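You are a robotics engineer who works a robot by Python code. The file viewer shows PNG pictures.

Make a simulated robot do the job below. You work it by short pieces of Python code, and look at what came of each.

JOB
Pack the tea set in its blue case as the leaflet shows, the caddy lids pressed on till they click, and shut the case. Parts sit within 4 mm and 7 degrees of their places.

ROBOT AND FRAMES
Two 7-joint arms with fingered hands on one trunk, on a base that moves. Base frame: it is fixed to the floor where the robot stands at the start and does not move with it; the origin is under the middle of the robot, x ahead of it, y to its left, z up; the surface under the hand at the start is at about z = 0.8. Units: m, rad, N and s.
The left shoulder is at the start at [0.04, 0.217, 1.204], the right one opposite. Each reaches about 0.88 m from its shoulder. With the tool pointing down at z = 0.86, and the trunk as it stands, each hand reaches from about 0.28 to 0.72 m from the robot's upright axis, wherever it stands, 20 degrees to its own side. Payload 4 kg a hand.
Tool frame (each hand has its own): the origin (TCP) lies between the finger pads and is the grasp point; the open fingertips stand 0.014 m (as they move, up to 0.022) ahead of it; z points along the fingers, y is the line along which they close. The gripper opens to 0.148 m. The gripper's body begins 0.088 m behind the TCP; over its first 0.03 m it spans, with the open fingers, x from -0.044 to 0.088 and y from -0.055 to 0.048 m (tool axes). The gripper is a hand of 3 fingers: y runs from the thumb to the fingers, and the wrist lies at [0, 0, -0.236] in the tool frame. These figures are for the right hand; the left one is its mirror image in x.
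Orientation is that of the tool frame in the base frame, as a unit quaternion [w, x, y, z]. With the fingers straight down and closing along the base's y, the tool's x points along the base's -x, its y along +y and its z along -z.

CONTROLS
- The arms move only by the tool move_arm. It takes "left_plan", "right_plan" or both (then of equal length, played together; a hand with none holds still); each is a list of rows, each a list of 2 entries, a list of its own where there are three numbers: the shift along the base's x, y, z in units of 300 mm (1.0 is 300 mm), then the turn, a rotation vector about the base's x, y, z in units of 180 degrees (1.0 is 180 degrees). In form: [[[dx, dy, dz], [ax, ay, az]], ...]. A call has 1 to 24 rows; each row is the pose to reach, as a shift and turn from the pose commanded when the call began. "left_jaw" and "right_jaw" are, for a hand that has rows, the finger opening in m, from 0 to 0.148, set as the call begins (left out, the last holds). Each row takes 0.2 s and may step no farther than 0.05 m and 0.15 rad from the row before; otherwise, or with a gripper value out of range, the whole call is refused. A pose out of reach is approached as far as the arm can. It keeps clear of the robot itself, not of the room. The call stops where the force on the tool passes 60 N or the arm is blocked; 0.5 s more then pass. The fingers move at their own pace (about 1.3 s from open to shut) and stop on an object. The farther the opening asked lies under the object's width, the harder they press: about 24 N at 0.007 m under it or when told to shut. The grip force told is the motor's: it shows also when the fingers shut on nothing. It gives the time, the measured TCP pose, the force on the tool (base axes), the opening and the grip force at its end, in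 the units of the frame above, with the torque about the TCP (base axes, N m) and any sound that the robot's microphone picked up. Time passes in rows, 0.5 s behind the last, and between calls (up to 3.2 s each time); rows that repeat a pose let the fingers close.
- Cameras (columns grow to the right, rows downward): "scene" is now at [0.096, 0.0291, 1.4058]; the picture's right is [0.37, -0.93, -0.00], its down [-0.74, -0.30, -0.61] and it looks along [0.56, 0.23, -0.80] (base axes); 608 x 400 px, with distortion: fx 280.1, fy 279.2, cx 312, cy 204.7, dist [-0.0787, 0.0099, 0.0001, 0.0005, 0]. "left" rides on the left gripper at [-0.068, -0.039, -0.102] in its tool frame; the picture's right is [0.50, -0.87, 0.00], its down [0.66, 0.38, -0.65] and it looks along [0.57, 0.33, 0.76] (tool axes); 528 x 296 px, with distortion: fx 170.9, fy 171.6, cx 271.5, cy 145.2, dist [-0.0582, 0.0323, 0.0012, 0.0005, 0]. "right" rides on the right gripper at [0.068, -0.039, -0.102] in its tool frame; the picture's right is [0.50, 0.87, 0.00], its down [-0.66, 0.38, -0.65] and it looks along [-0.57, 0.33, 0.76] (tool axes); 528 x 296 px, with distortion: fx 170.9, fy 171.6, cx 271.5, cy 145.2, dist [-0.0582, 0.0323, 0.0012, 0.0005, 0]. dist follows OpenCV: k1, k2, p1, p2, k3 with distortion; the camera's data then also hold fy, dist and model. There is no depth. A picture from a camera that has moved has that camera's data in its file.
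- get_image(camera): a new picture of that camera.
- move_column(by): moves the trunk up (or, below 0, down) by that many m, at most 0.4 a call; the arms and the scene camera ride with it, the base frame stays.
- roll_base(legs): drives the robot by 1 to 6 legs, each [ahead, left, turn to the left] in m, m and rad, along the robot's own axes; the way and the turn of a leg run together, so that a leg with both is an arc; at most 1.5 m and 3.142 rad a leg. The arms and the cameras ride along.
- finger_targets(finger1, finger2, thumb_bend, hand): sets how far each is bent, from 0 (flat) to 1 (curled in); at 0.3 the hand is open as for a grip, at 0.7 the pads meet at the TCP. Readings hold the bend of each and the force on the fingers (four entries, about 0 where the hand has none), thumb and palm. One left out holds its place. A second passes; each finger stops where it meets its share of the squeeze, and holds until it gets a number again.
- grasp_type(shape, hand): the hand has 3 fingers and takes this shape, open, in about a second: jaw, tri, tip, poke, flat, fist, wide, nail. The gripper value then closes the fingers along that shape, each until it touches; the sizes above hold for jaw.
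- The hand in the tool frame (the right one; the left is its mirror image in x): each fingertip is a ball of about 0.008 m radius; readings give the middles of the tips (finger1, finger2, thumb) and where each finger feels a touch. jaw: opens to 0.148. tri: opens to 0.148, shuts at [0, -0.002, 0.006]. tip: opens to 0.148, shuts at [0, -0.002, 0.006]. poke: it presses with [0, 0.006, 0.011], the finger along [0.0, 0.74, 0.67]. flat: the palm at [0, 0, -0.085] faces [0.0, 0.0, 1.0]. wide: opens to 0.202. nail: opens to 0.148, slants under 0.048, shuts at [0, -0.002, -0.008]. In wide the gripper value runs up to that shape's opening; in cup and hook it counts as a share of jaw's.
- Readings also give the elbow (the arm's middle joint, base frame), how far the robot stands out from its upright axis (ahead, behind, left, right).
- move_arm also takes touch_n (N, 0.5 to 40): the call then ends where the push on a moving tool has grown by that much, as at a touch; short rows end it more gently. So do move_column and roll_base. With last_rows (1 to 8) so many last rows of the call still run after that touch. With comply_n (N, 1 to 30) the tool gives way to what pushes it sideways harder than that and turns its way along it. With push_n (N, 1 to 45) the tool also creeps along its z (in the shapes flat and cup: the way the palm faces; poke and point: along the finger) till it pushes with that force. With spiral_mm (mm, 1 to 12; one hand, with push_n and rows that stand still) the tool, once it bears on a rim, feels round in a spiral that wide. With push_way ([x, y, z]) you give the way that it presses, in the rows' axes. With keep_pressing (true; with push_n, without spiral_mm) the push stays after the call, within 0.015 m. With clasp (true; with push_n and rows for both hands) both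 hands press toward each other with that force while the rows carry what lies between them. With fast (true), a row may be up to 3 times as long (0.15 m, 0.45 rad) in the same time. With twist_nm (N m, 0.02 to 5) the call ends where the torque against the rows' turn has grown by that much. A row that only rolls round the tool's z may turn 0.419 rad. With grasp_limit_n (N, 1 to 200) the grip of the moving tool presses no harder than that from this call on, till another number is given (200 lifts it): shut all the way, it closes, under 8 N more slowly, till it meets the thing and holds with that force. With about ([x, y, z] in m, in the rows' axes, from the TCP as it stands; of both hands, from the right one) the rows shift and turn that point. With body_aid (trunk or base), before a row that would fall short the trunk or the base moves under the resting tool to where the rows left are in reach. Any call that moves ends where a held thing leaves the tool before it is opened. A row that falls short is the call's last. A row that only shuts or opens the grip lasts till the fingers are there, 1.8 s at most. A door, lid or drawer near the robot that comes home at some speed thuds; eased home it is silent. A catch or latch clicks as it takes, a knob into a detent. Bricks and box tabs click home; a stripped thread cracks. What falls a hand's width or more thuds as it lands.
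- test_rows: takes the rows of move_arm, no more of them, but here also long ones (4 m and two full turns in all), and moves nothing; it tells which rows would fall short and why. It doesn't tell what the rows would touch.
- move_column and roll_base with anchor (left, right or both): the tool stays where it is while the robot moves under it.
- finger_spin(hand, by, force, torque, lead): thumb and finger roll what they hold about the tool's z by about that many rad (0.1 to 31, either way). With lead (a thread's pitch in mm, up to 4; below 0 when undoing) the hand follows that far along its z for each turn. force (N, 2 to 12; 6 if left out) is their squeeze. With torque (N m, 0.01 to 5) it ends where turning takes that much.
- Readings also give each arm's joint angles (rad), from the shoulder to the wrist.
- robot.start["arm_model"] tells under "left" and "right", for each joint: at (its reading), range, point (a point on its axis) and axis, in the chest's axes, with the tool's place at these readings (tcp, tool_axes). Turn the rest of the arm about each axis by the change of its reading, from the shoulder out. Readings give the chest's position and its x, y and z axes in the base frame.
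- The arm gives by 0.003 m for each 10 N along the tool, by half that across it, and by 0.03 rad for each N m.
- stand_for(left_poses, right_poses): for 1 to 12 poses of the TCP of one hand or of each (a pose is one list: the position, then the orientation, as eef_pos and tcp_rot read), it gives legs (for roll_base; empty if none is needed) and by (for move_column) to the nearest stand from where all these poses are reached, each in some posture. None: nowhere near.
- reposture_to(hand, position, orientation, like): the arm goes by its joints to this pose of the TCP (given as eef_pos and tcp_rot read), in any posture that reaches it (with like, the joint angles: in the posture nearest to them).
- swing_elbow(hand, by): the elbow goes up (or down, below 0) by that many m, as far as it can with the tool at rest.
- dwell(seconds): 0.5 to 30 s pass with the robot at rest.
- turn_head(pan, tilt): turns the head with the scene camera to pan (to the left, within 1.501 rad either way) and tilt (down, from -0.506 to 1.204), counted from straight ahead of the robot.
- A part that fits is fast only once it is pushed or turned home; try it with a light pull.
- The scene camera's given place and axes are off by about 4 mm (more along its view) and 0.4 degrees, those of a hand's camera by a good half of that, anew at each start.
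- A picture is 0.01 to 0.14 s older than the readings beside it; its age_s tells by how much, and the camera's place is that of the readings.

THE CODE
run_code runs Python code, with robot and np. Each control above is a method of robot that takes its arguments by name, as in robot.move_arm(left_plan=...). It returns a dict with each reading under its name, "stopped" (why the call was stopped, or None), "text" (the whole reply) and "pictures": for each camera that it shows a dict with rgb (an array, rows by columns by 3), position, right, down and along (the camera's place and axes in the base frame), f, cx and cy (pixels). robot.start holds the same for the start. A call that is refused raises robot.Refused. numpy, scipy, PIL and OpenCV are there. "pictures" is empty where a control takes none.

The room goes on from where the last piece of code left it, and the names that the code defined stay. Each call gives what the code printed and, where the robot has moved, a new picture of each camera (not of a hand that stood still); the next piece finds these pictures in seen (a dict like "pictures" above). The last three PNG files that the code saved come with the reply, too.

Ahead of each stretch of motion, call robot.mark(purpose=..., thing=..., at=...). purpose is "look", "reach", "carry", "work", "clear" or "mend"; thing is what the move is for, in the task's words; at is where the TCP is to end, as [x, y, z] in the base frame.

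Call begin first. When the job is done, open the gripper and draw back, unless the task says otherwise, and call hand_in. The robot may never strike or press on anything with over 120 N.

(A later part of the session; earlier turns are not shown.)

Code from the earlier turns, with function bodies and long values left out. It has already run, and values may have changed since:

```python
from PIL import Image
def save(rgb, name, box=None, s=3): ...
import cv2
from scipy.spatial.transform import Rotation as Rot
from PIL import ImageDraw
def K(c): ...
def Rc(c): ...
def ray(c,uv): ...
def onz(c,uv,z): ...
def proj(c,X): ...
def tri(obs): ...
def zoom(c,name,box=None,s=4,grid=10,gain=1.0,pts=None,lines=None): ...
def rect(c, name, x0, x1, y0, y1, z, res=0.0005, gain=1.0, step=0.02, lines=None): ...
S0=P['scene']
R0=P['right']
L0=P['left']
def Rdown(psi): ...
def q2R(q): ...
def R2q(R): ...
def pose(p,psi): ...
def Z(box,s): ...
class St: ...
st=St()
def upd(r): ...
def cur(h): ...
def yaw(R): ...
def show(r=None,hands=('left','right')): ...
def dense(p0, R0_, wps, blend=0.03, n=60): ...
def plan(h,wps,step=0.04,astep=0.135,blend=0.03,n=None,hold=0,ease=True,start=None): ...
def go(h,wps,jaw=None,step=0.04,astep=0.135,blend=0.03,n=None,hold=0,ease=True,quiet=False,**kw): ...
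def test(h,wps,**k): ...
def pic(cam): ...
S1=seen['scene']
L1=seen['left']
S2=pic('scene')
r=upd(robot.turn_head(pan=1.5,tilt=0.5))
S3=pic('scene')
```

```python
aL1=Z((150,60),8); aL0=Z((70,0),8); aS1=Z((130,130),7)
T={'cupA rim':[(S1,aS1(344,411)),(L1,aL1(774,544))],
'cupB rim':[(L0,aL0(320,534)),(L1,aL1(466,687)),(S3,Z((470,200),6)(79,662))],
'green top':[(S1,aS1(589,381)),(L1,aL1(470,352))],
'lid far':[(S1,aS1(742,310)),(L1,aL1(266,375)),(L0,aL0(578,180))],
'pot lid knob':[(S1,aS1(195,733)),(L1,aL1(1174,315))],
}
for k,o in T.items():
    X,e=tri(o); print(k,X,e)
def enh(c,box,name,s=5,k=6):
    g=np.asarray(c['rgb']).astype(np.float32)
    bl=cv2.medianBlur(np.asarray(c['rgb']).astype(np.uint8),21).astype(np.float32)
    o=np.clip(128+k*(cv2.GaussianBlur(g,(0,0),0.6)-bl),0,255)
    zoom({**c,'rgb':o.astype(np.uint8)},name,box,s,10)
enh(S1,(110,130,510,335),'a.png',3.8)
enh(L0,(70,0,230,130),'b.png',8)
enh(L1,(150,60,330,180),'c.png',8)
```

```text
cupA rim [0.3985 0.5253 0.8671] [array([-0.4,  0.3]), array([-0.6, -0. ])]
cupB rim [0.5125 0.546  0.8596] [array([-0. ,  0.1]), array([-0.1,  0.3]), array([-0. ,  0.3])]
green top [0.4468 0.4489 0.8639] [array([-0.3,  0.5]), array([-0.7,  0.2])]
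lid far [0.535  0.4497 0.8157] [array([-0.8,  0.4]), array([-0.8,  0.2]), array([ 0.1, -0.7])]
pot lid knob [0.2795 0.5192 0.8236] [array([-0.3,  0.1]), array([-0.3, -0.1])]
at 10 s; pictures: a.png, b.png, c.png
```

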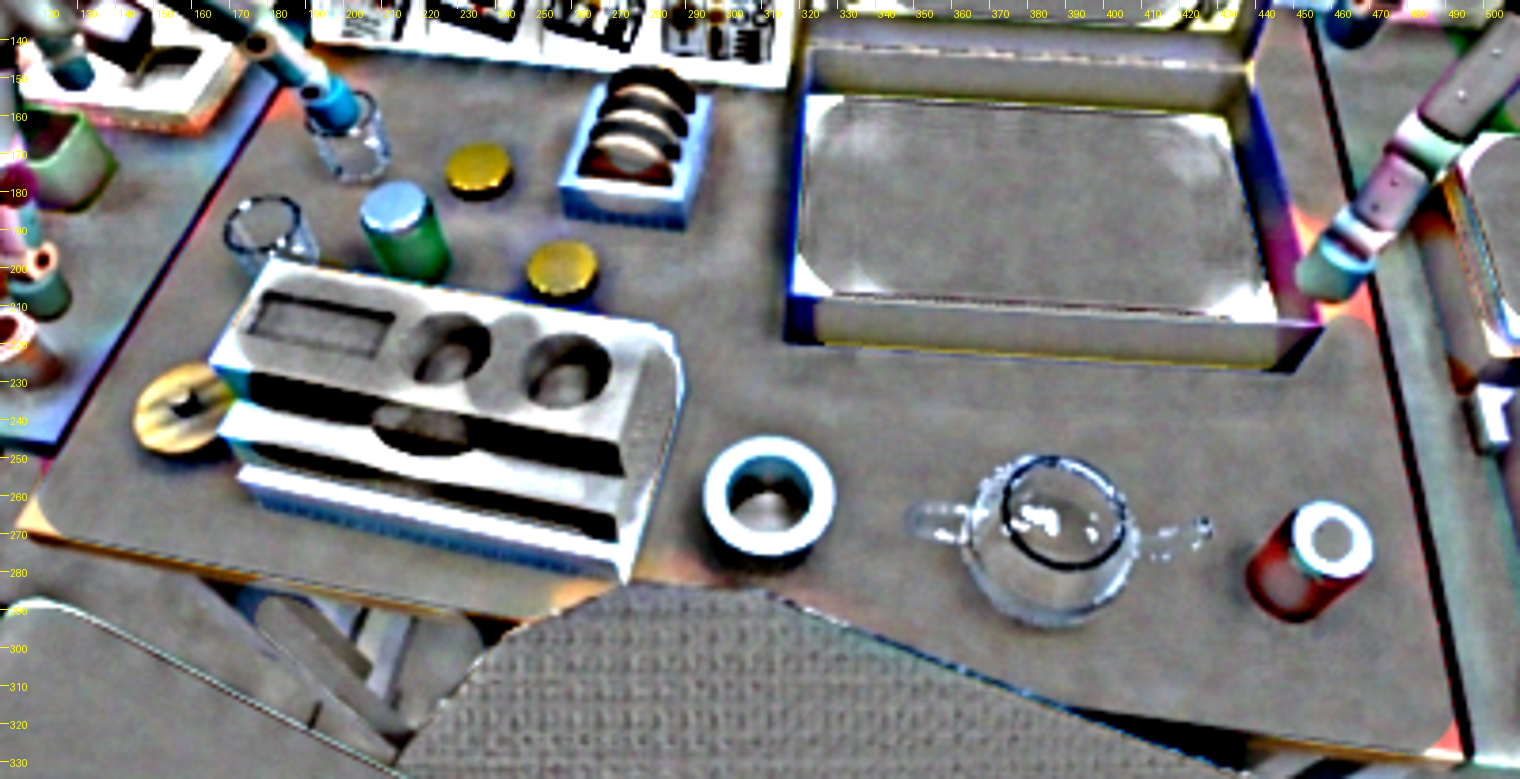

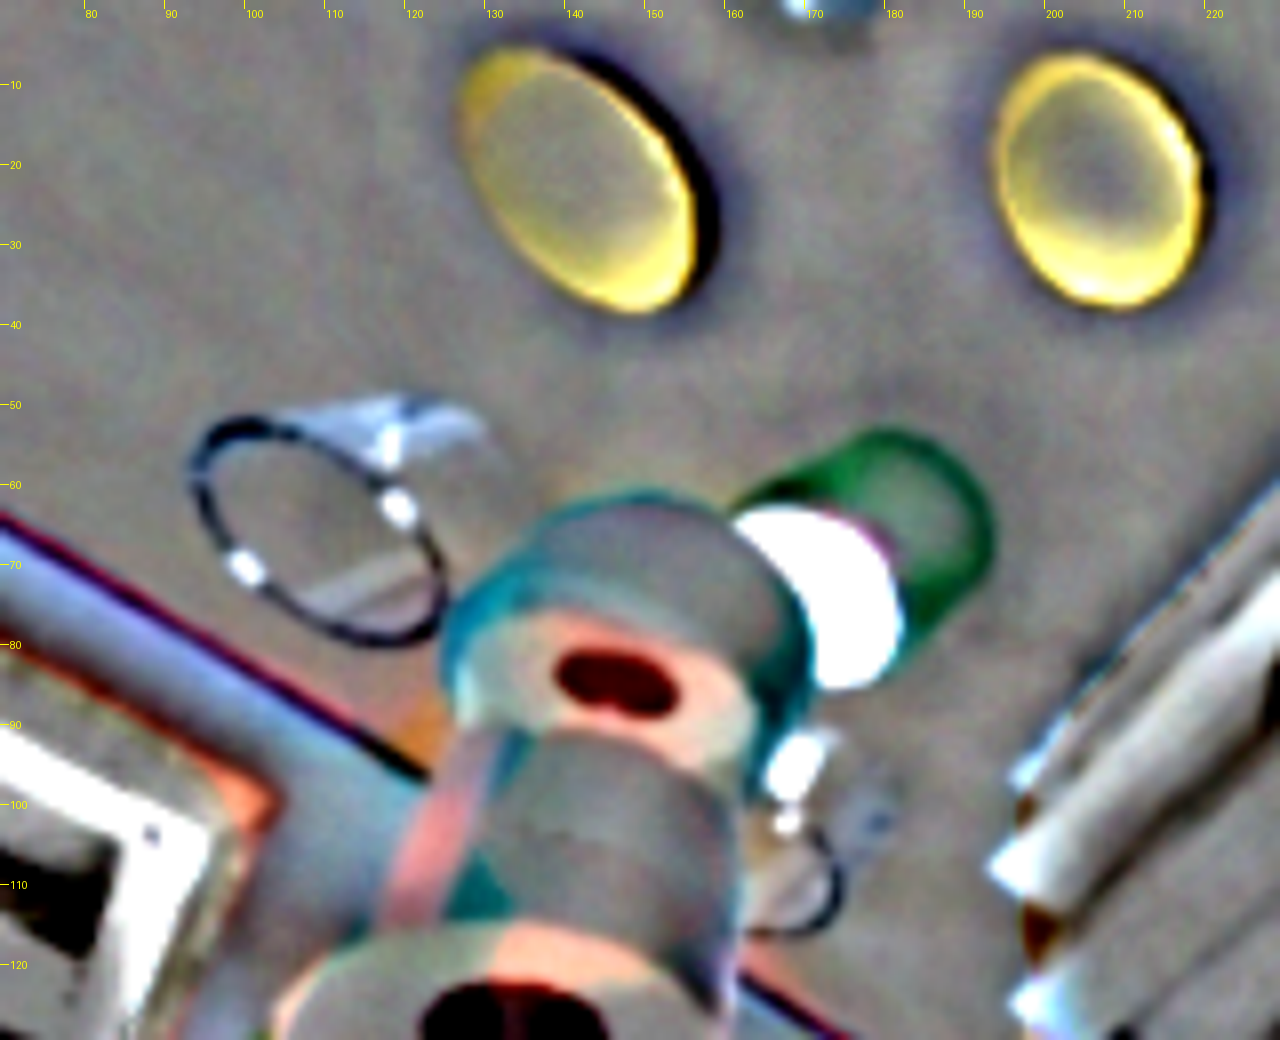

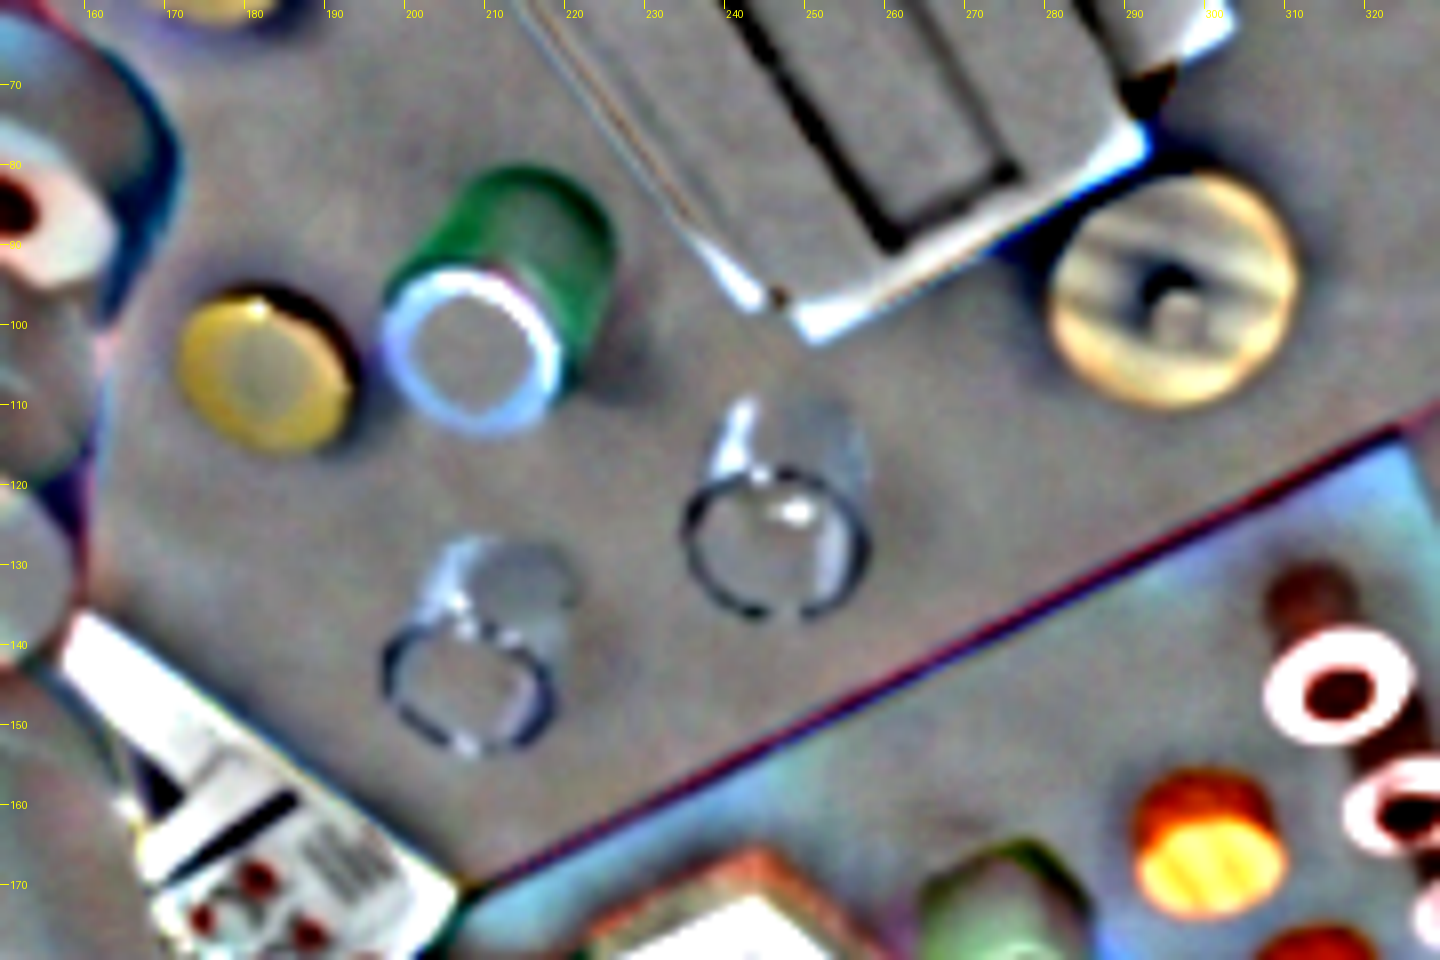

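```python
for uv in [(527,148),(480,158),(440,172),(527,196),(480,203),(435,210)]:
    d=ray(L0,uv)[0];p=np.array(L0['position'])
    # plane x = 0.096+0.353*(1.406-z)
    t=(0.096+0.353*(1.406-p[2])-p[0])/(d[0]+0.353*d[2]); print(uv,p+t*d)
for uv in [(398,19),(360,47),(320,80),(304,93),(332,110),(350,140),(368,168),(317,95),(460,23),(527,27)]:
    print(uv,[np.round(onz(L0,uv,z)[:2],3) for z in (0.0,0.2,0.35,0.6,0.8)])
AM=robot.start['arm_model']
def fk(h,q):
    m=AM[h];T=np.eye(4);pts=[];axs=[]
    for i in range(7):
        a=np.array(m['axis'][i]);a=a/np.linalg.norm(a);p=np.array(m['point'][i])
        pts.append(T[:3,:3]@p+T[:3,3]);axs.append(T[:3,:3]@a)
        R=Rot.from_rotvec(a*(q[i]-m['at'][i])).as_matrix();E=np.eye(4);E[:3,:3]=R;E[:3,3]=p-R@p;T=T@E
    Rt=np.array(m['tool_axes']).T
    return T[:3,:3]@np.array(m['tcp'])+T[:3,3],T[:3,:3]@Rt,np.array(pts),np.array(axs)
for h in ('left','right'):
    p,R,pts,axs=fk(h,st.r[h+'_joint angles']);C=np.array(st.r['chest axes']).T
    print(h,C@p+st.r['chest position'],st.r[h+'_eef_pos'],yaw(Rot.from_matrix(C@R)))
    q=np.array(st.r[h+'_joint angles'])
    for e in (0.035,0.3,0.6,2.513):
        q[3]=e;p,R,pts,axs=fk(h,q);print('  elbow',e,np.linalg.norm(pts[5]-pts[1]))
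zoom(L0,'a.png',(280,0,528,296),4,20,3.0)
```

```text
(527, 148) [0.2112 0.0615 1.0796]
(480, 158) [0.2114 0.0919 1.0791]
(440, 172) [0.2101 0.1285 1.0828]
(527, 196) [0.1981 0.0899 1.1168]
(480, 203) [0.1979 0.1188 1.1174]
(435, 210) [0.1981 0.1542 1.1167]
(398, 19) [array([-0.001, -0.374]), array([ 0.072, -0.275]), array([ 0.126, -0.201]), array([ 0.217, -0.078]), array([0.289, 0.021])]
(360, 47) [array([-0.039, -0.154]), array([ 0.04 , -0.092]), array([ 0.099, -0.045]), array([0.198, 0.033]), array([0.276, 0.095])]
(320, 80) [array([-0.114,  0.141]), array([-0.023,  0.154]), array([0.046, 0.165]), array([0.16 , 0.182]), array([0.251, 0.195])]
(304, 93) [array([-0.147,  0.279]), array([-0.051,  0.269]), array([0.022, 0.263]), array([0.143, 0.251]), array([0.24 , 0.242])]
(332, 110) [array([-0.391,  0.14 ]), array([-0.254,  0.153]), array([-0.151,  0.164]), array([0.02 , 0.181]), array([0.157, 0.195])]
(350, 140) [array([-0.778,  0.087]), array([-0.577,  0.11 ]), array([-0.426,  0.127]), array([-0.174,  0.155]), array([0.027, 0.177])]
(368, 168) [array([-1.27 ,  0.008]), array([-0.988,  0.044]), array([-0.776,  0.07 ]), array([-0.422,  0.115]), array([-0.14,  0.15])]
(317, 95) [array([-0.211,  0.2  ]), array([-0.103,  0.204]), array([-0.023,  0.206]), array([0.111, 0.211]), array([0.218, 0.215])]
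(460, 23) [array([-0.207, -0.67 ]), array([-0.101, -0.522]), array([-0.021, -0.411]), array([ 0.113, -0.227]), array([ 0.219, -0.079])]
(527, 27) [array([-0.429, -0.954]), array([-0.286, -0.759]), array([-0.178, -0.613]), array([ 0.001, -0.37 ]), array([ 0.145, -0.175])]
left [0.2932 0.4169 1.0754] [0.2981, 0.4185, 1.0724] 10.027028543176405
  elbow 0.035 0.6438822851459802
  elbow 0.3 0.6448287426646878
  elbow 0.6 0.6325163264442571
  elbow 2.513 0.269152836694027
right [ 0.4354 -0.1058  1.1335] [0.4397, -0.1042, 1.131] 89.92092405604912
  elbow 0.035 0.6439207722343471
  elbow 0.3 0.6448660472669758
  elbow 0.6 0.6325520254342668
  elbow 2.513 0.2691845282474269
at 10 s; pictures: a.png
```

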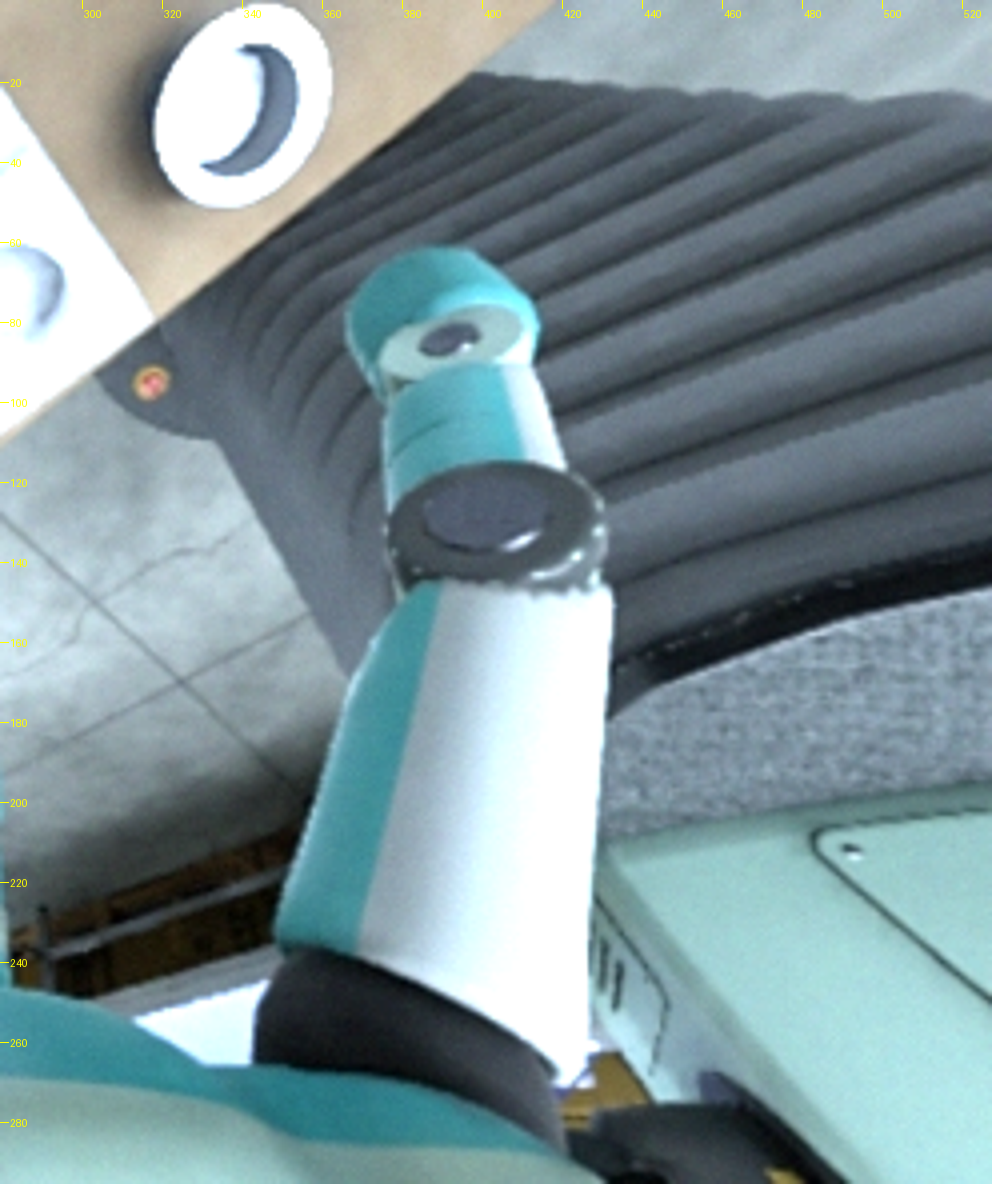

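```python
DB={}
def snap(name,cam):
    r=robot.get_image(camera=cam); c=dict(r['pictures'][cam]); c['cam']=cam
    c['r']={k:v for k,v in st.r.items() if k not in('pictures','text','arm_model')}
    DB[name]=c; return c
for n_,c_,cam in (('S0',S0,'scene'),('S1',S1,'scene'),('S2',S2,'scene'),('S3',S3,'scene'),('L0',L0,'left'),('L1',L1,'left'),('R0',R0,'right')):
    DB[n_]=dict(c_); DB[n_]['cam']=cam
psi=9.8; e=np.array([np.cos(np.radians(psi)),np.sin(np.radians(psi)),0])
g1=np.array([0.3305,0.3282,0.915])+0.0156*e
r=test('left',[(g1+[0,0,0.075],Rdown(psi)),(g1,None)])
if 'every row' in r['text']:
    robot.mark(purpose="reach",thing="caddy insert (top foam)",at=list(map(float,g1)))
    upd(robot.turn_head(pan=0.38,tilt=0.916))
    go('left',[(g1+[0,0,0.06],Rdown(psi))])
    L2=snap('L2','left'); S4=snap('S4','scene')
    zoom(L2,'a.png',None,3,20,1.3)
```

```text
7 rows: every row is in reach
left fingertips at the last pose, as now bent (base frame): [[0.399, 0.268, 0.909], [0.375, 0.408, 0.908], [0.266, 0.317, 0.909]]
t 12.9 stopped: None base [0.0009, -0.0061, 0.004] chest [0.0057, 0.0014, 1.2033]
  left [0.3467, 0.3319, 0.9756] yaw 9.6 z [-0.001 -0.002 -1.   ] F [0.2, -0.1, 0.4] M [0.0, 0.0, -0.01] gap 0.148 gf 0.0 bend [0.3, 0.3, 0.3] ff [0.0, 0.1, 0.0, 0.0, 0.0, 0.0]
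    tips [[-0.0707, 0.0409, 0.0055], [0.0708, 0.041, 0.006], [-0.0001, -0.0816, 0.0059]] q [2.133, 1.211, -2.213, 2.318, -1.995, 1.628, -2.423]
   ["left joints allow a turn about the tool's z of: [0.524, -5.585]"]
at 13 s; pictures: scene, left, a.png
```

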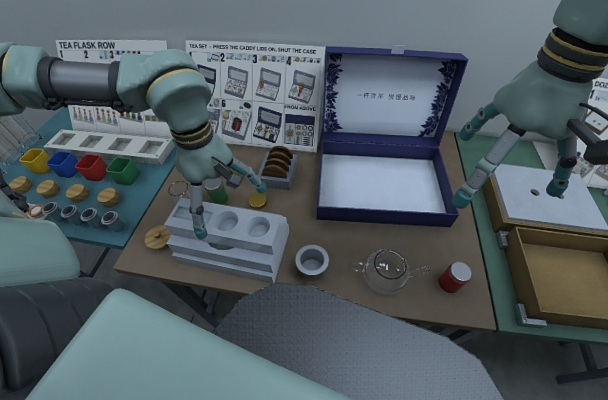

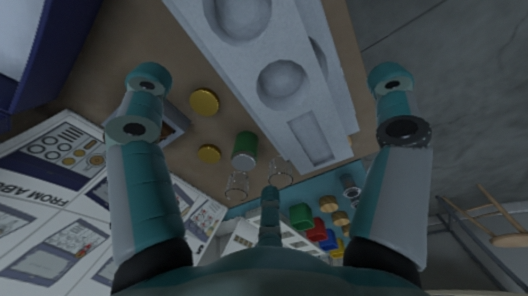

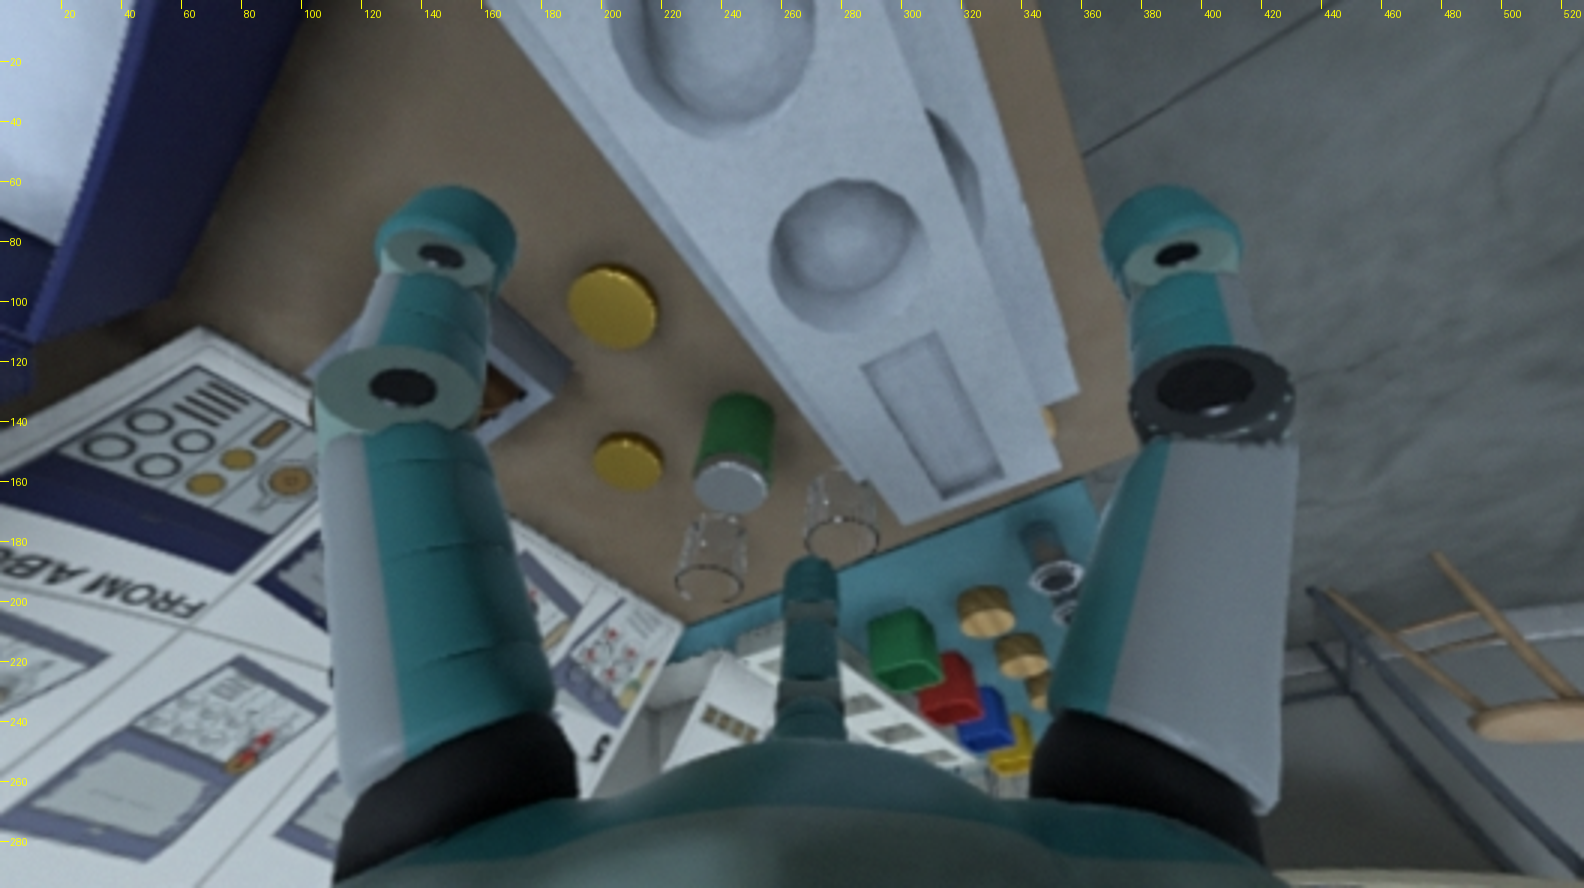

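```python
from scipy.optimize import least_squares
from scipy.ndimage import map_coordinates, gaussian_filter
PV={};PS={}   # values, priors (mean, sigma)
def par(n,v,s=None):
    PV[n]=float(v); PS[n]=(float(v),s)
for cam,(t,a) in dict(left=(0.0025,0.004),right=(0.0025,0.004),scene=(0.004,0.007)).items():
    for i in range(3): par(f'{cam}.t{i}',0,t); par(f'{cam}.r{i}',0,a)
def camc(name,V=None):
    V=V or PV; c=DB[name]; cam=c['cam']
    if '_R' not in c: c['_R']=Rc(c)
    R=c['_R']
    t=np.array([V[f'{cam}.t{i}'] for i in range(3)]); rv=np.array([V[f'{cam}.r{i}']+V.get(f'{name}.r{i}',0) for i in range(3)])
    p=np.array(c['position'])+R@t+np.array([V.get(f'{name}.t{i}',0) for i in range(3)])
    R2=R@cv2.Rodrigues(rv)[0]
    o=dict(c); o.update(position=p,right=R2[:,0],down=R2[:,1],along=R2[:,2]); return o
def frame(V,o):
    a=V[o+'.a']; return np.array([V[o+'.x'],V[o+'.y']]),np.array([np.cos(a),np.sin(a)]),np.array([-np.sin(a),np.cos(a)])
def val(V,e): return e(V) if callable(e) else (V[e] if isinstance(e,str) else e)
def loc(V,o,u,v,z):
    c,e1,e2=frame(V,o); u=np.atleast_1d(u); v=np.atleast_1d(v); xy=c+u[:,None]*e1+v[:,None]*e2
    return np.c_[xy,np.broadcast_to(z,len(xy))]
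def edge(o,side,z=None,du=0,t0=0.04,t1=0.96):
    # rectangle o with size L (along a) and W; side in u+,u-,v+,v-
    def f(V,t):
        t=t0+(t1-t0)*t; L=V[o+'.L']/2-val(V,du);W=V[o+'.W']/2-val(V,du); zz=val(V,z if z is not None else o+'.z'); s=1 if side[1]=='+' else -1
        if side[0]=='u': return loc(V,o,np.full(len(t),s*L),(2*t-1)*W,zz)
        return loc(V,o,(2*t-1)*L,np.full(len(t),s*W),zz)
    return f
def circ(o,u,v,r,z,a0=0,a1=360):
    def f(V,t):
        a=np.radians(a0+(a1-a0)*t); rr=val(V,r)
        if o is None: return np.c_[val(V,u)+rr*np.cos(a),val(V,v)+rr*np.sin(a),np.full(len(a),val(V,z))]
        return loc(V,o,val(V,u)+rr*np.cos(a),val(V,v)+rr*np.sin(a),val(V,z))
    return f
def rectp(o,x,y,a,L,W,z):
    par(o+'.x',x,0.02);par(o+'.y',y,0.02);par(o+'.a',np.radians(a),0.1);par(o+'.L',L,0.02);par(o+'.W',W,0.02);par(o+'.z',z,0.02)
def fmask(c):
    # robot's own colours (teal) in the picture
    if '_m' not in c:
        m=np.zeros(c['rgb'].shape[:2],np.uint8)
        if c['cam']!='scene' and c.get('open',True):
            for poly in ([(100,296),(98,120),(118,70),(135,56),(165,56),(176,80),(166,140),(190,230),(198,260),(252,238),(254,180),(284,180),(286,238),(338,258),(344,230),(368,140),(360,80),(375,56),(405,56),(420,80),(437,120),(434,296)],):
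                cv2.fillPoly(m,[np.array(poly,np.int32)],1)
        for poly in c.get('masks',[]): cv2.fillPoly(m,[np.array(poly,np.int32)],1)
        c['_m']=m
    return c['_m']
def measure(name,f,w=3,n=None,thr=2.0,mode='edge',sg=0):
    c=camc(name); D=DB[name]
    if '_g' not in D: D['_g']=gaussian_filter(np.asarray(D['rgb']).astype(float),(0.5,0.5,0))
    img=D['_g'];H,W=img.shape[:2];m=fmask(D)
    tt=np.linspace(0,1,50);X=f(PV,tt);q=(X-c['position'])@Rc(c)
    ok=(q[:,2]>0.01)&(np.hypot(q[:,0],q[:,1])<2.0*q[:,2])
    if ok.sum()<2: return None
    uv=proj(c,X[ok]);ln=np.linalg.norm(np.diff(uv,axis=0),axis=1).sum()*50/ok.sum()
    n=n or int(np.clip(ln/2.5,6,50)); t=(np.arange(n)+0.5)/n
    X=f(PV,t);q=(X-c['position'])@Rc(c);ok=(q[:,2]>0.01)&(np.hypot(q[:,0],q[:,1])<2.0*q[:,2])
    t=t[ok]
    if len(t)==0: return None
    uv=proj(c,f(PV,t));tg=proj(c,f(PV,t+1e-3))-uv;tg/=np.linalg.norm(tg,axis=1,keepdims=True);nr=np.c_[-tg[:,1],tg[:,0]]
    s=np.arange(-w-1,w+1.01,0.25);out=[]
    for i in range(len(t)):
        u,v=uv[i]
        if not(2<u<W-3 and 2<v<H-3) or m[int(v+.5),int(u+.5)]: continue
        pr=0
        for k in(-1,0,1):
            Pp=uv[i]+s[:,None]*nr[i]+k*tg[i]*0.8
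            pr=pr+np.stack([map_coordinates(img[...,ch],[Pp[:,1],Pp[:,0]],order=1,mode='nearest') for ch in range(3)],1)/3
        if mode=='edge':
            d=(pr[6:]-pr[:-6])/1.5; g=np.linalg.norm(d,axis=1)/np.sqrt(3) if sg==0 else sg*d.mean(1); ss=s[3:-3]
        elif mode=='dark':
            l=pr.mean(1); g=-l[4:-4]+np.median(l); ss=s[4:-4]
        else:
            l=pr.mean(1); g=l[4:-4]-np.median(l); ss=s[4:-4]
        j=int(np.argmax(g))
        if j==0 or j==len(g)-1 or g[j]<thr: continue
        lo=j;hi=j
        while lo>0 and g[lo-1]>0.6*g[j] and g[lo-1]<=g[lo]+1e-9: lo-=1
        while hi<len(g)-1 and g[hi+1]>0.6*g[j] and g[hi+1]<=g[hi]+1e-9: hi+=1
        ww=g[lo:hi+1]-0.6*g[j]; off=(ww*ss[lo:hi+1]).sum()/ww.sum()
        out.append((t[i],*(uv[i]+off*nr[i]),*nr[i]))
    return np.array(out) if out else None
PTS=[]  # (picture, function of V -> point, uv, sigma)
def solve(OB,free,w=(3,2,1.5),picnoise=True,verbose=True,pts=()):
    names=sorted({o[0] for o in OB}|{p[0] for p in pts}); free=list(free)
    if picnoise:
        for nme in names:
            for i in range(3):
                for k,s in (('t',0.0005),('r',0.0012)):
                    key=f'{nme}.{k}{i}'
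                    if key not in PV: par(key,0,s)
                    free.append(key)
    free=list(dict.fromkeys(free))
    sc=np.array([PS[k][1] for k in free]);mu=np.array([PS[k][0] for k in free])
    for ww in w:
        M=[(o[0],o[1],measure(o[0],o[1],ww,**(o[2] if len(o)>2 else {}))) for o in OB]
        M=[m for m in M if m[2] is not None]
        def res(x,split=False):
            V=dict(PV);V.update(zip(free,x*sc+mu));C={nme:camc(nme,V) for nme in names};r=[]
            for nme,f,m in M:
                e=((proj(C[nme],f(V,m[:,0]))-m[:,1:3])*m[:,3:5]).sum(1)
                if not split: e=np.sign(e)*np.sqrt(np.log1p((e/0.5)**2))*min(1,np.sqrt(8/len(e)))*2
                r.append(e)
            for nme,f,uv,s in pts:
                e=(proj(C[nme],f(V))[0]-uv)
                r.append(e if split else np.sign(e)*np.sqrt(np.log1p((e/s/2)**2))*2)
            return r if split else np.concatenate(r+[x])
        x0=(np.array([PV[k] for k in free])-mu)/sc
        so=least_squares(res,x0,method='trf',max_nfev=15,diff_step=None)
        PV.update(zip(free,map(float,so.x*sc+mu)))
    st.M=M; cov=np.linalg.inv(so.jac.T@so.jac); sd=np.sqrt(np.diag(cov))*sc; st.sd=dict(zip(free,sd))
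    if verbose:
        rr=res(so.x,True)
        print('median |res| px by picture:',{nme:round(float(np.median(np.abs(np.concatenate([r for m,r in zip(M,rr) if m[0]==nme])))),2) for nme in names if any(m[0]==nme for m in M)})
        print('  '.join((f'{k}={np.degrees(PV[k]):.2f}({np.degrees(s):.2f})' if (k.endswith('.a') or k[-3:-1]=='.r') else f'{k}={PV[k]*1000:.1f}({s*1000:.1f})') for k,s in zip(free,sd) if k.split('.')[0] not in DB))
def overlay(name,fn,box=None,s=3,gain=1.3,OB=None,extra=()):
    c=camc(name);t=np.linspace(0,1,40)
    ms=[m for m in st.M if m[0]==name] if OB is None else []
    fs=[m[1] for m in ms]+[o[1] for o in (OB or []) if o[0]==name]+list(extra)
    lines=[]
    for f in fs:
        X=f(PV,t) if callable(f) else np.array(f);q=(X-c['position'])@Rc(c);ok=(q[:,2]>0.01)&(np.hypot(q[:,0],q[:,1])<2.0*q[:,2])
        if ok.sum()>1: lines.append(X[ok])
    zoom(c,fn,box,s,20 if s<5 else 10,gain,lines=lines)
    im=Image.open(fn);d=ImageDraw.Draw(im);b=box or (0,0)
    for m in ms:
        for u,v in m[2][:,1:3]:
            x=(u+.5-b[0])*s;y=(v+.5-b[1])*s;d.ellipse([x-1,y-1,x+1,y+1],fill=(0,255,0))
    im.save(fn)
def keys(*pre): return [k for k in PV if any(k.startswith(p+'.') for p in pre)]
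# objects
rectp('i1',0.3305,0.3282,9.8,0.0755,0.238,0.921)
rectp('i2',0.3305,0.3282,9.8,0.120,0.238,0.881)
rectp('i3',0.3305,0.3282,9.8,0.139,0.238,0.841)
rectp('case',0.648,0.045,17.0,0.247,0.343,0.860)
par('tab.z',0.8,0.001)
print(onz(S1,[(114,268),(495,329),(454,131),(188,139)],0.8))
print(onz(L1,[(346,100),(207,172)],0.8),onz(R0,[(202,0),(196,175),(352,0),(527,71)],0.8))
```

```text
[[ 0.168   0.5758  0.8   ]
 [ 0.3615 -0.2805  0.8   ]
 [ 1.0171 -0.1412  0.8   ]
 [ 0.6311  0.7006  0.8   ]]
[[0.1689 0.5735 0.8   ]
 [0.6269 0.6826 0.8   ]] [[ 0.439  -0.2624  0.8   ]
 [ 0.9809 -0.1399  0.8   ]
 [ 0.2923 -0.0071  0.8   ]
 [ 0.1921  0.4533  0.8   ]]
at 13 s; pictures: none, as the robot has not moved
```

```python
rectp('tab',0.592,0.221,12.7,0.67,0.877,0.8); par('tab.z',0.8,0.001)
par('i1.h1',-0.005,0.01);par('i1.h2',-0.076,0.01);par('i1.hr',0.025,0.005);par('i1.s0',0.028,0.01);par('i1.s1',0.108,0.01);par('i1.sw',0.014,0.01)
def seg(o,a,b,z):
    def f(V,t):
        A=np.array([val(V,x) for x in a]);B=np.array([val(V,x) for x in b]);p=A+(B-A)*(0.08+0.84*t[:,None]);return loc(V,o,p[:,0],p[:,1],val(V,z))
    return f
neg=lambda k:(lambda V:-V[k])
OB=[]
for s in ('S0','S1'):
    OB+=[(s,edge('i1',k)) for k in('u+','u-','v+')]
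    OB+=[(s,edge('i2','u-')),(s,edge('i3','u-',t1=0.9)),(s,edge('case','u-',z=0.8)),(s,edge('case','v+',t0=0.1)),(s,edge('tab','u-',t0=0.7)),(s,edge('tab','u-',t1=0.2))]
    OB+=[(s,circ('i1',0,'i1.h1','i1.hr','i1.z',-120,30)),(s,circ('i1',0,'i1.h2','i1.hr','i1.z',-120,30))]
OB+=[('L0',edge('i1','v-')),('L0',edge('i1','v+')),('L0',edge('i1','u-',t0=0.02,t1=0.85)),('L0',edge('i2','u+')),('L0',edge('i2','v-',t0=0.8)),('L0',circ('i1',0,'i1.h1','i1.hr','i1.z',-130,90)),('L0',circ('i1',0,'i1.h2','i1.hr','i1.z',-130,90)),('L0',edge('tab','u-',t0=0.35,t1=0.55))]
for s in ('L1','L2'):
    OB+=[(s,edge('i1','v+')),(s,edge('i1','u-')),(s,edge('i2','u+')),(s,edge('tab','u-',t0=0.6)),(s,seg('i1',(neg('i1.sw'),'i1.s1'),('i1.sw','i1.s1'),'i1.z'),dict(thr=1.5))]
OB+=[('L1',edge('i3','u-',t0=0.6)),('L2',edge('i2','u-',t0=0.3)),('L2',edge('i2','v+',t1=0.17)),('L2',circ('i1',0,'i1.h1','i1.hr','i1.z',-170,10)),('L2',edge('case','v+',z=0.8))]
OB+=[('R0',edge('case','u-',z=0.8)),('R0',edge('case','v-',t0=0.1)),('R0',edge('case','v+',t0=0.1)),('R0',edge('i1','v+')),('R0',edge('i3','u-')),('R0',edge('i2','v+',t1=0.17)),('R0',edge('tab','u-',t0=0.3,t1=0.9)),('R0',circ('i1',0,'i1.h2','i1.hr','i1.z',-120,60)),('R0',circ('i1',0,'i1.h1','i1.hr','i1.z',-120,60))]
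a=Z((305,35),6); b=Z((190,80),6)
def corner(o,su,sv,z=None): return lambda V:loc(V,o,su*V[o+'.L']/2,sv*V[o+'.W']/2,val(V,z if z is not None else o+'.z'))
PT=[]
for f,us,ur in ((corner('case',-1,1,0.8),a(70,1108),b(943,200)),(corner('case',-1,1),a(72,1032),b(985,262)),(corner('case',-1,-1,0.8),a(876,1151),b(219,54)),(corner('case',-1,-1),a(923,1079),b(191,108)),(corner('case',1,1),a(101,638),b(773,601)),(corner('case',1,-1),a(805,673),b(180,523))):
    PT+=[('S0',f,np.array(us),0.6),('R0',f,np.array(ur),0.6)]
solve(OB,keys('left','right','scene','i1','i2','i3','case','tab'),w=(3,2.5,2,1.5),pts=PT)
overlay('S1','a.png',(110,120,510,340),3.8,1.5);overlay('L2','b.png',None,3,1.5);overlay('R0','c.png',None,3,1.5)
```

```text
median |res| px by picture: {'L0': 0.08, 'L1': 0.06, 'L2': 0.1, 'R0': 0.09, 'S0': 0.06, 'S1': 0.05}
left.t0=1.7(0.8)  left.r0=0.14(0.10)  left.t1=1.5(0.9)  left.r1=0.03(0.13)  left.t2=-2.1(1.0)  left.r2=-0.04(0.12)  right.t0=2.6(1.4)  right.r0=0.15(0.12)  right.t1=1.9(1.3)  right.r1=-0.05(0.12)  right.t2=-1.9(1.6)  right.r2=0.08(0.13)  scene.t0=-1.5(1.7)  scene.r0=-0.34(0.16)  scene.t1=-1.4(1.9)  scene.r1=-0.19(0.15)  scene.t2=2.7(2.0)  scene.r2=-0.03(0.13)  i1.x=328.9(0.6)  i1.y=328.8(0.6)  i1.a=10.11(0.14)  i1.L=75.3(0.3)  i1.W=239.9(0.7)  i1.z=919.7(0.8)  i2.x=328.4(0.6)  i2.y=327.9(0.6)  i2.a=10.14(0.15)  i2.L=121.8(0.4)  i2.W=237.4(0.8)  i2.z=881.4(0.9)  i3.x=328.9(9.5)  i3.y=328.0(19.7)  i3.a=10.02(0.16)  i3.L=139.8(17.9)  i3.W=238.0(20.0)  i3.z=841.1(0.9)  case.x=648.9(1.6)  case.y=44.5(1.2)  case.a=17.75(0.16)  case.L=244.5(1.9)  case.W=344.4(1.2)  case.z=857.1(1.0)  tab.z=798.1(0.8)  tab.x=589.5(9.8)  tab.y=220.6(19.6)  tab.a=12.82(0.13)  tab.L=671.3(17.9)  tab.W=877.3(20.0)  i1.h1=-7.5(0.2)  i1.h2=-77.2(0.3)  i1.hr=24.8(0.1)  i1.s0=28.0(10.0)  i1.s1=112.4(0.4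)  i1.sw=13.8(10.0)
at 13 s; pictures: a.png, b.png, c.png
```

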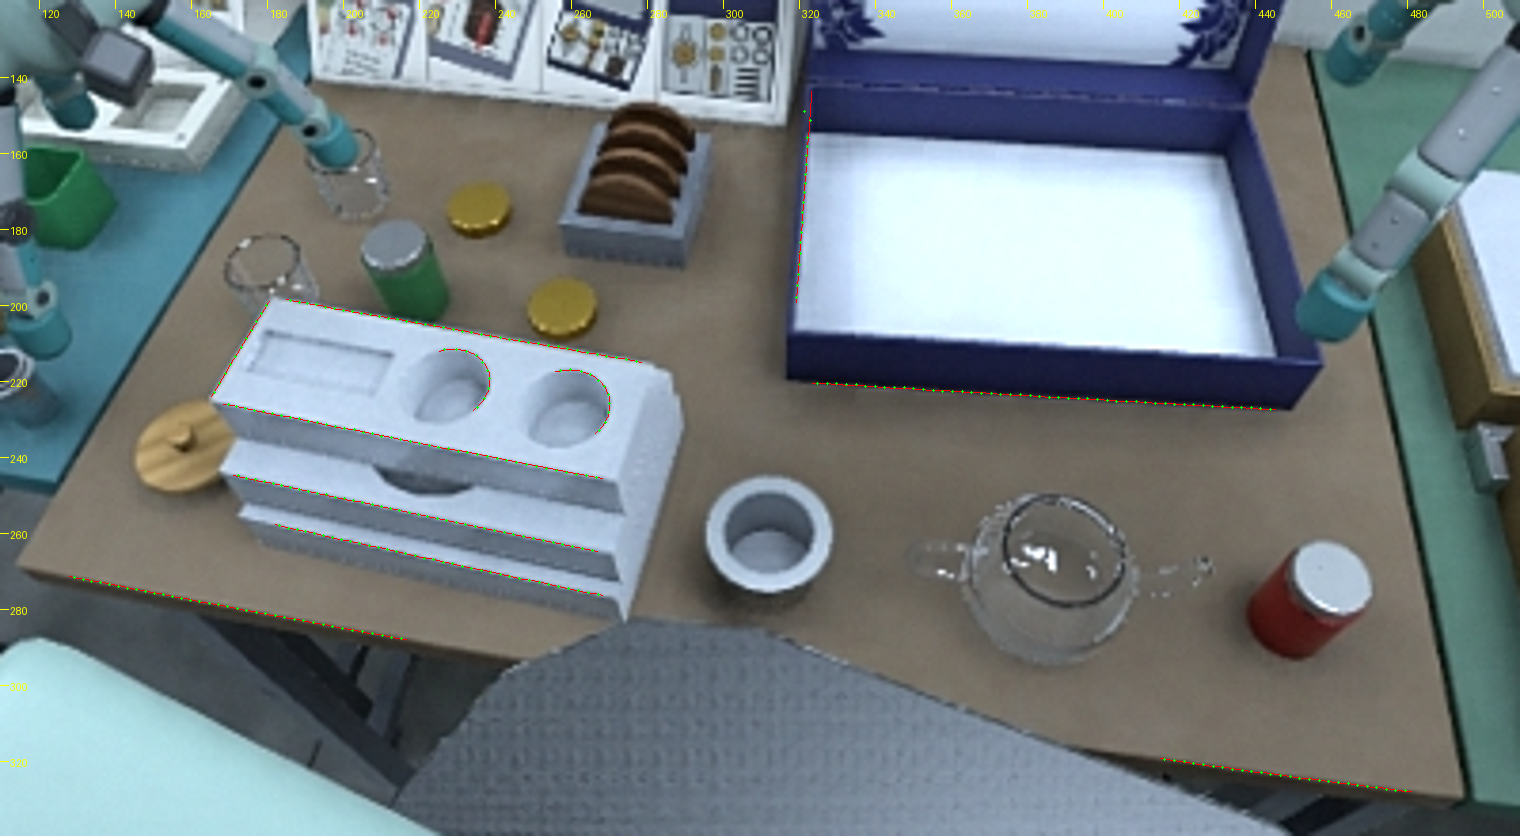

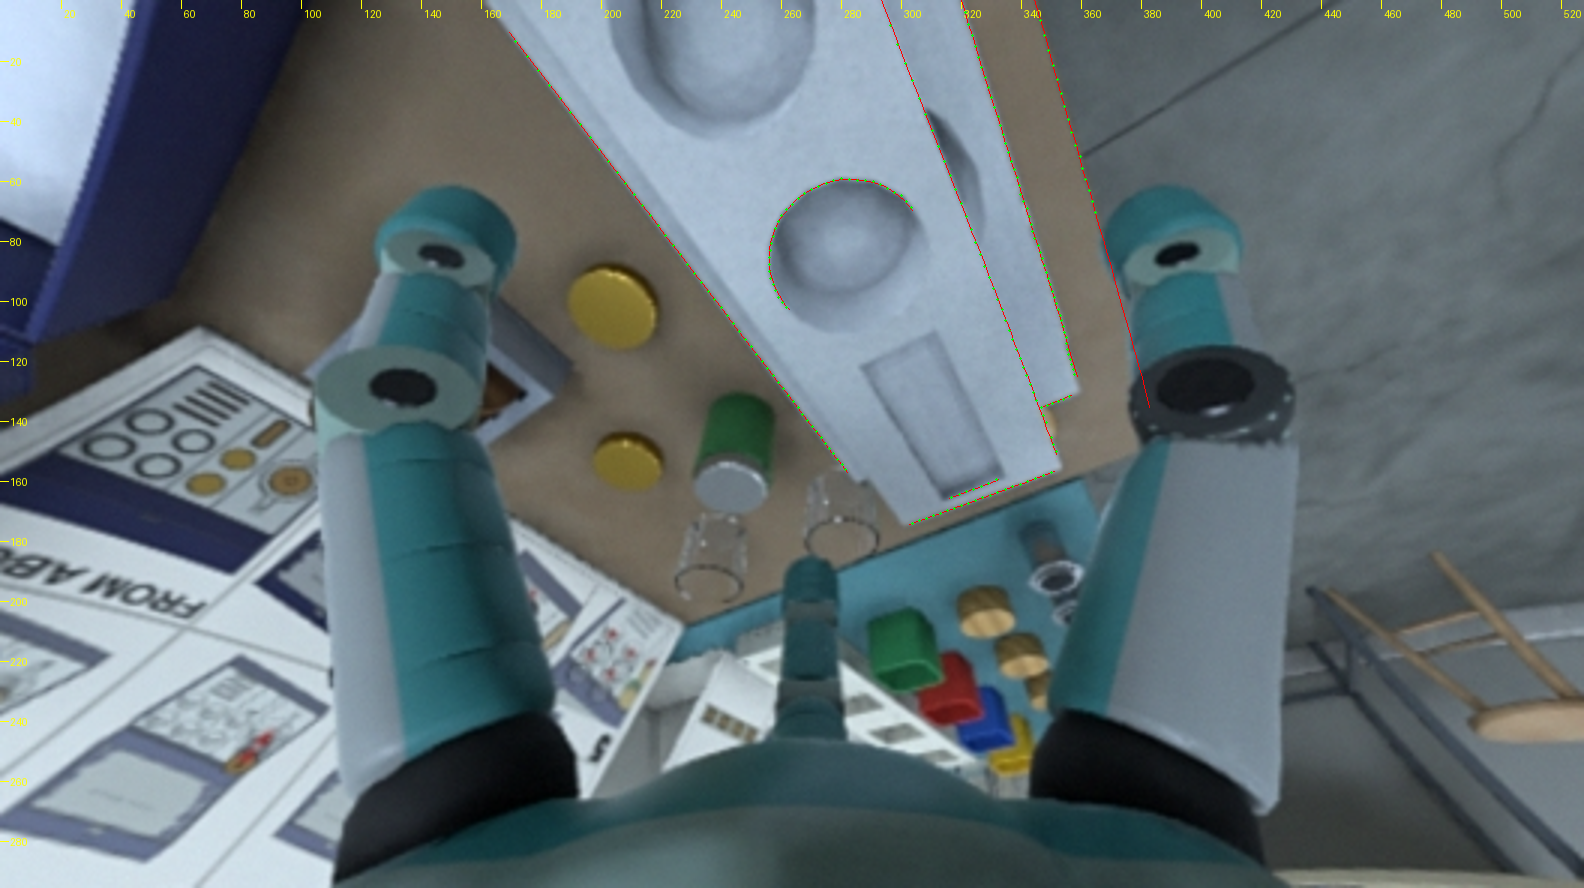

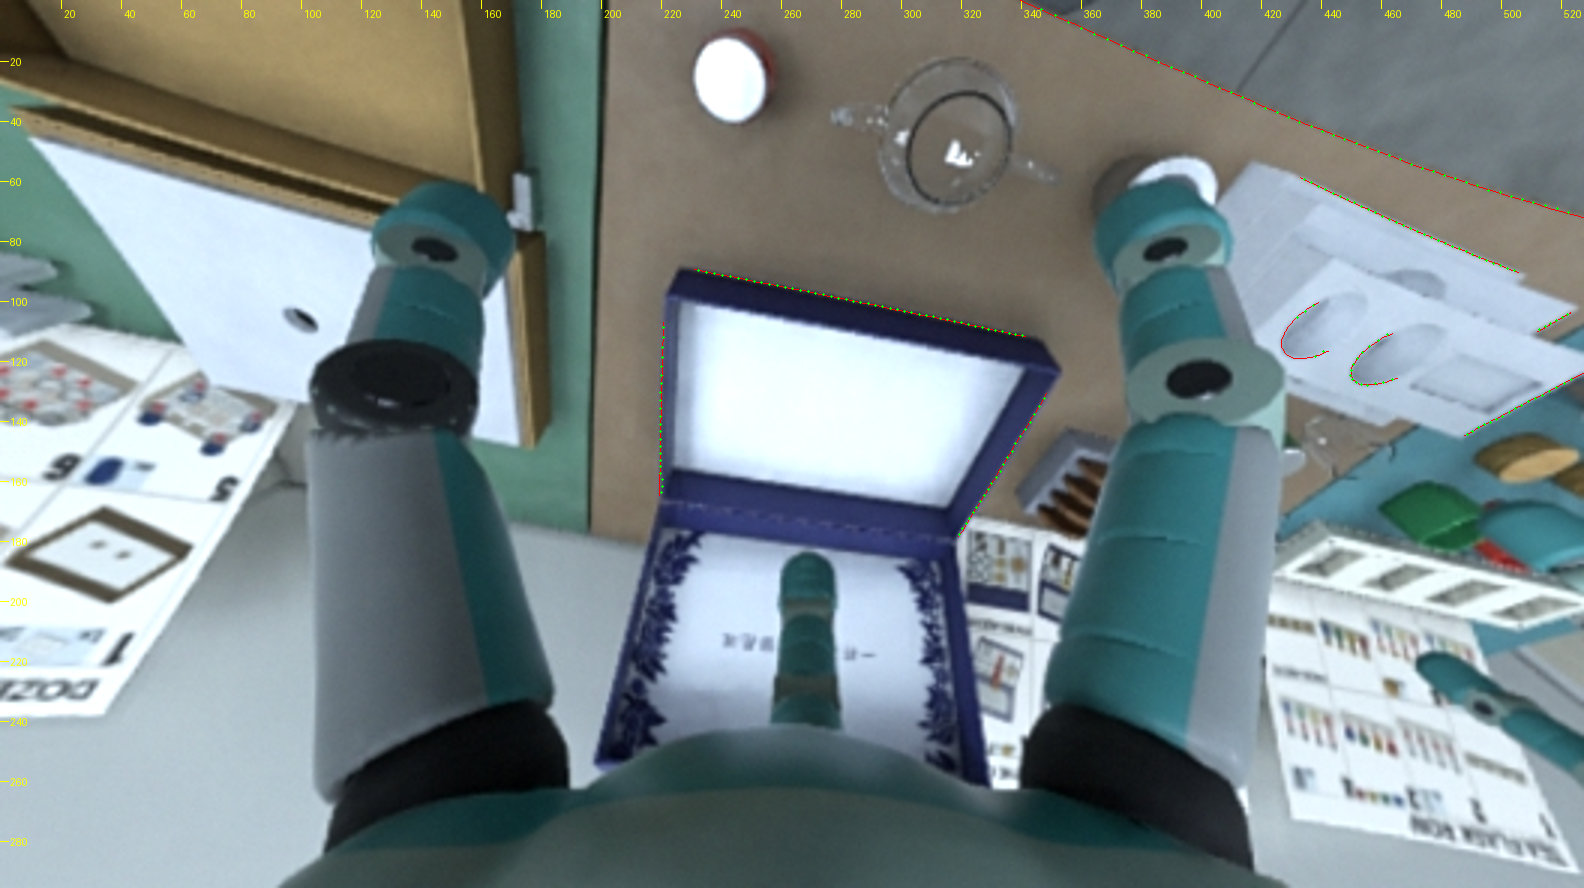

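```python
OB0=list(OB);PT0=list(PT)
psi=10.1; e=np.array([np.cos(np.radians(psi)),np.sin(np.radians(psi)),0])
g1=np.array([0.3289,0.3285,0.914])+0.0155*e
go('left',[(g1,Rdown(psi))],jaw=0.138,step=0.025)
r=go('left',[(None,None)],jaw=0.0,n=1,grasp_limit_n=15)
print(r['text'][-900:])
L3=snap('L3','left'); DB['L3']['open']=False
zoom(L3,'a.png',None,3,20,1.3)
```

```text
t 14.1 stopped: None base [0.0009, -0.0061, 0.004] chest [0.0058, 0.0012, 1.2036]
  left [0.3443, 0.3303, 0.9125] yaw 10.1 z [-0.001 -0.002 -1.   ] F [-0.3, -0.3, 0.8] M [0.01, 0.0, 0.02] gap 0.1325 gf 0.0 bend [0.34, 0.34, 0.35] ff [0.1, 0.0, 0.0, 0.0, 0.1, 0.0]
    tips [[-0.0653, 0.0367, 0.0063], [0.0649, 0.0371, 0.0068], [0.0004, -0.0761, 0.0053]] q [1.913, 1.21, -2.194, 2.311, -2.128, 1.504, -2.318]
   ["left joints allow a turn about the tool's z of: [0.698, -5.585]"]
t 16.5 stopped: None base [0.0009, -0.0061, 0.004] chest [0.0058, 0.0013, 1.2035]
  left [0.3441, 0.3304, 0.9125] yaw 10.1 z [-0.001 -0.002 -1.   ] F [-0.3, -0.4, 0.7] M [-0.01, -0.01, -0.01] gap 0.0852 gf 14.0 bend [0.51, 0.5, 0.44] ff [7.1, 7.2, 0.0, 0.0, 14.5, 0.0]
    tips [[-0.0365, 0.026, 0.0046], [0.0364, 0.0255, 0.0055], [-0.0002, -0.0592, 0.0057]] q [1.913, 1.21, -2.194, 2.313, -2.128, 1.504, -2.32]
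   ['left_mean force: [0.02, 0.03, 0.09]', 'left_touch: [[-0.0345, 0.0208, 0.005], [0.0363, 0.0199, 0.0045], [-0.0004, -0.0532, 0.0057]]', 'right_mean force: [0.01, -0.09, 0.05]', "left joints allow a turn about the tool's z of: [0.698, -5.585]"]
.5478, 1.2387]
right_eef_pos: [0.4396, -0.1042, 1.131]
right_tcp_rot: [0.0, 0.001, 1.0, 0.0]
right_wrist_force: [0.3, -0.2, 0.1]
right_mean force: [0.01, -0.09, 0.05]
right_moment: [-0.01, 0.0, -0.01]
right_finger_gap: 0.1478
right_grasp_force: 0.1
right_shape: jaw
right_bend: [0.3, 0.3, 0.3]
right_finger forces: [0.0, 0.1, 0.0, 0.0, 0.0, 0.0]
right_fingertips: [[0.0713, 0.0409, 0.0059], [-0.0708, 0.0407, 0.0057], [-0.0005, -0.082, 0.0057]]
right_joint angles: [1.878, 0.504, -1.445, 1.84, -2.004, 2.189, 2.187]
right_elbow: [0.3561, -0.3684, 1.3058]
left joints allow a turn about the tool's z of: [0.698, -5.585]
trunk travel left (down, up): [-0.375, 0.131]
robot x, y, heading: [0.0009, -0.0061, 0.004]
stands out: [0.523, 0.276, 0.625, 0.429]
chest position: [0.0058, 0.0013, 1.2035]
chest axes: [[1.0, 0.0, -0.0039], [0.0, 1.0, -0.0011], [0.0039, 0.0011, 1.0]]
head pan, tilt: [0.38, 0.915]
at 17 s; pictures: scene, left, a.png
```

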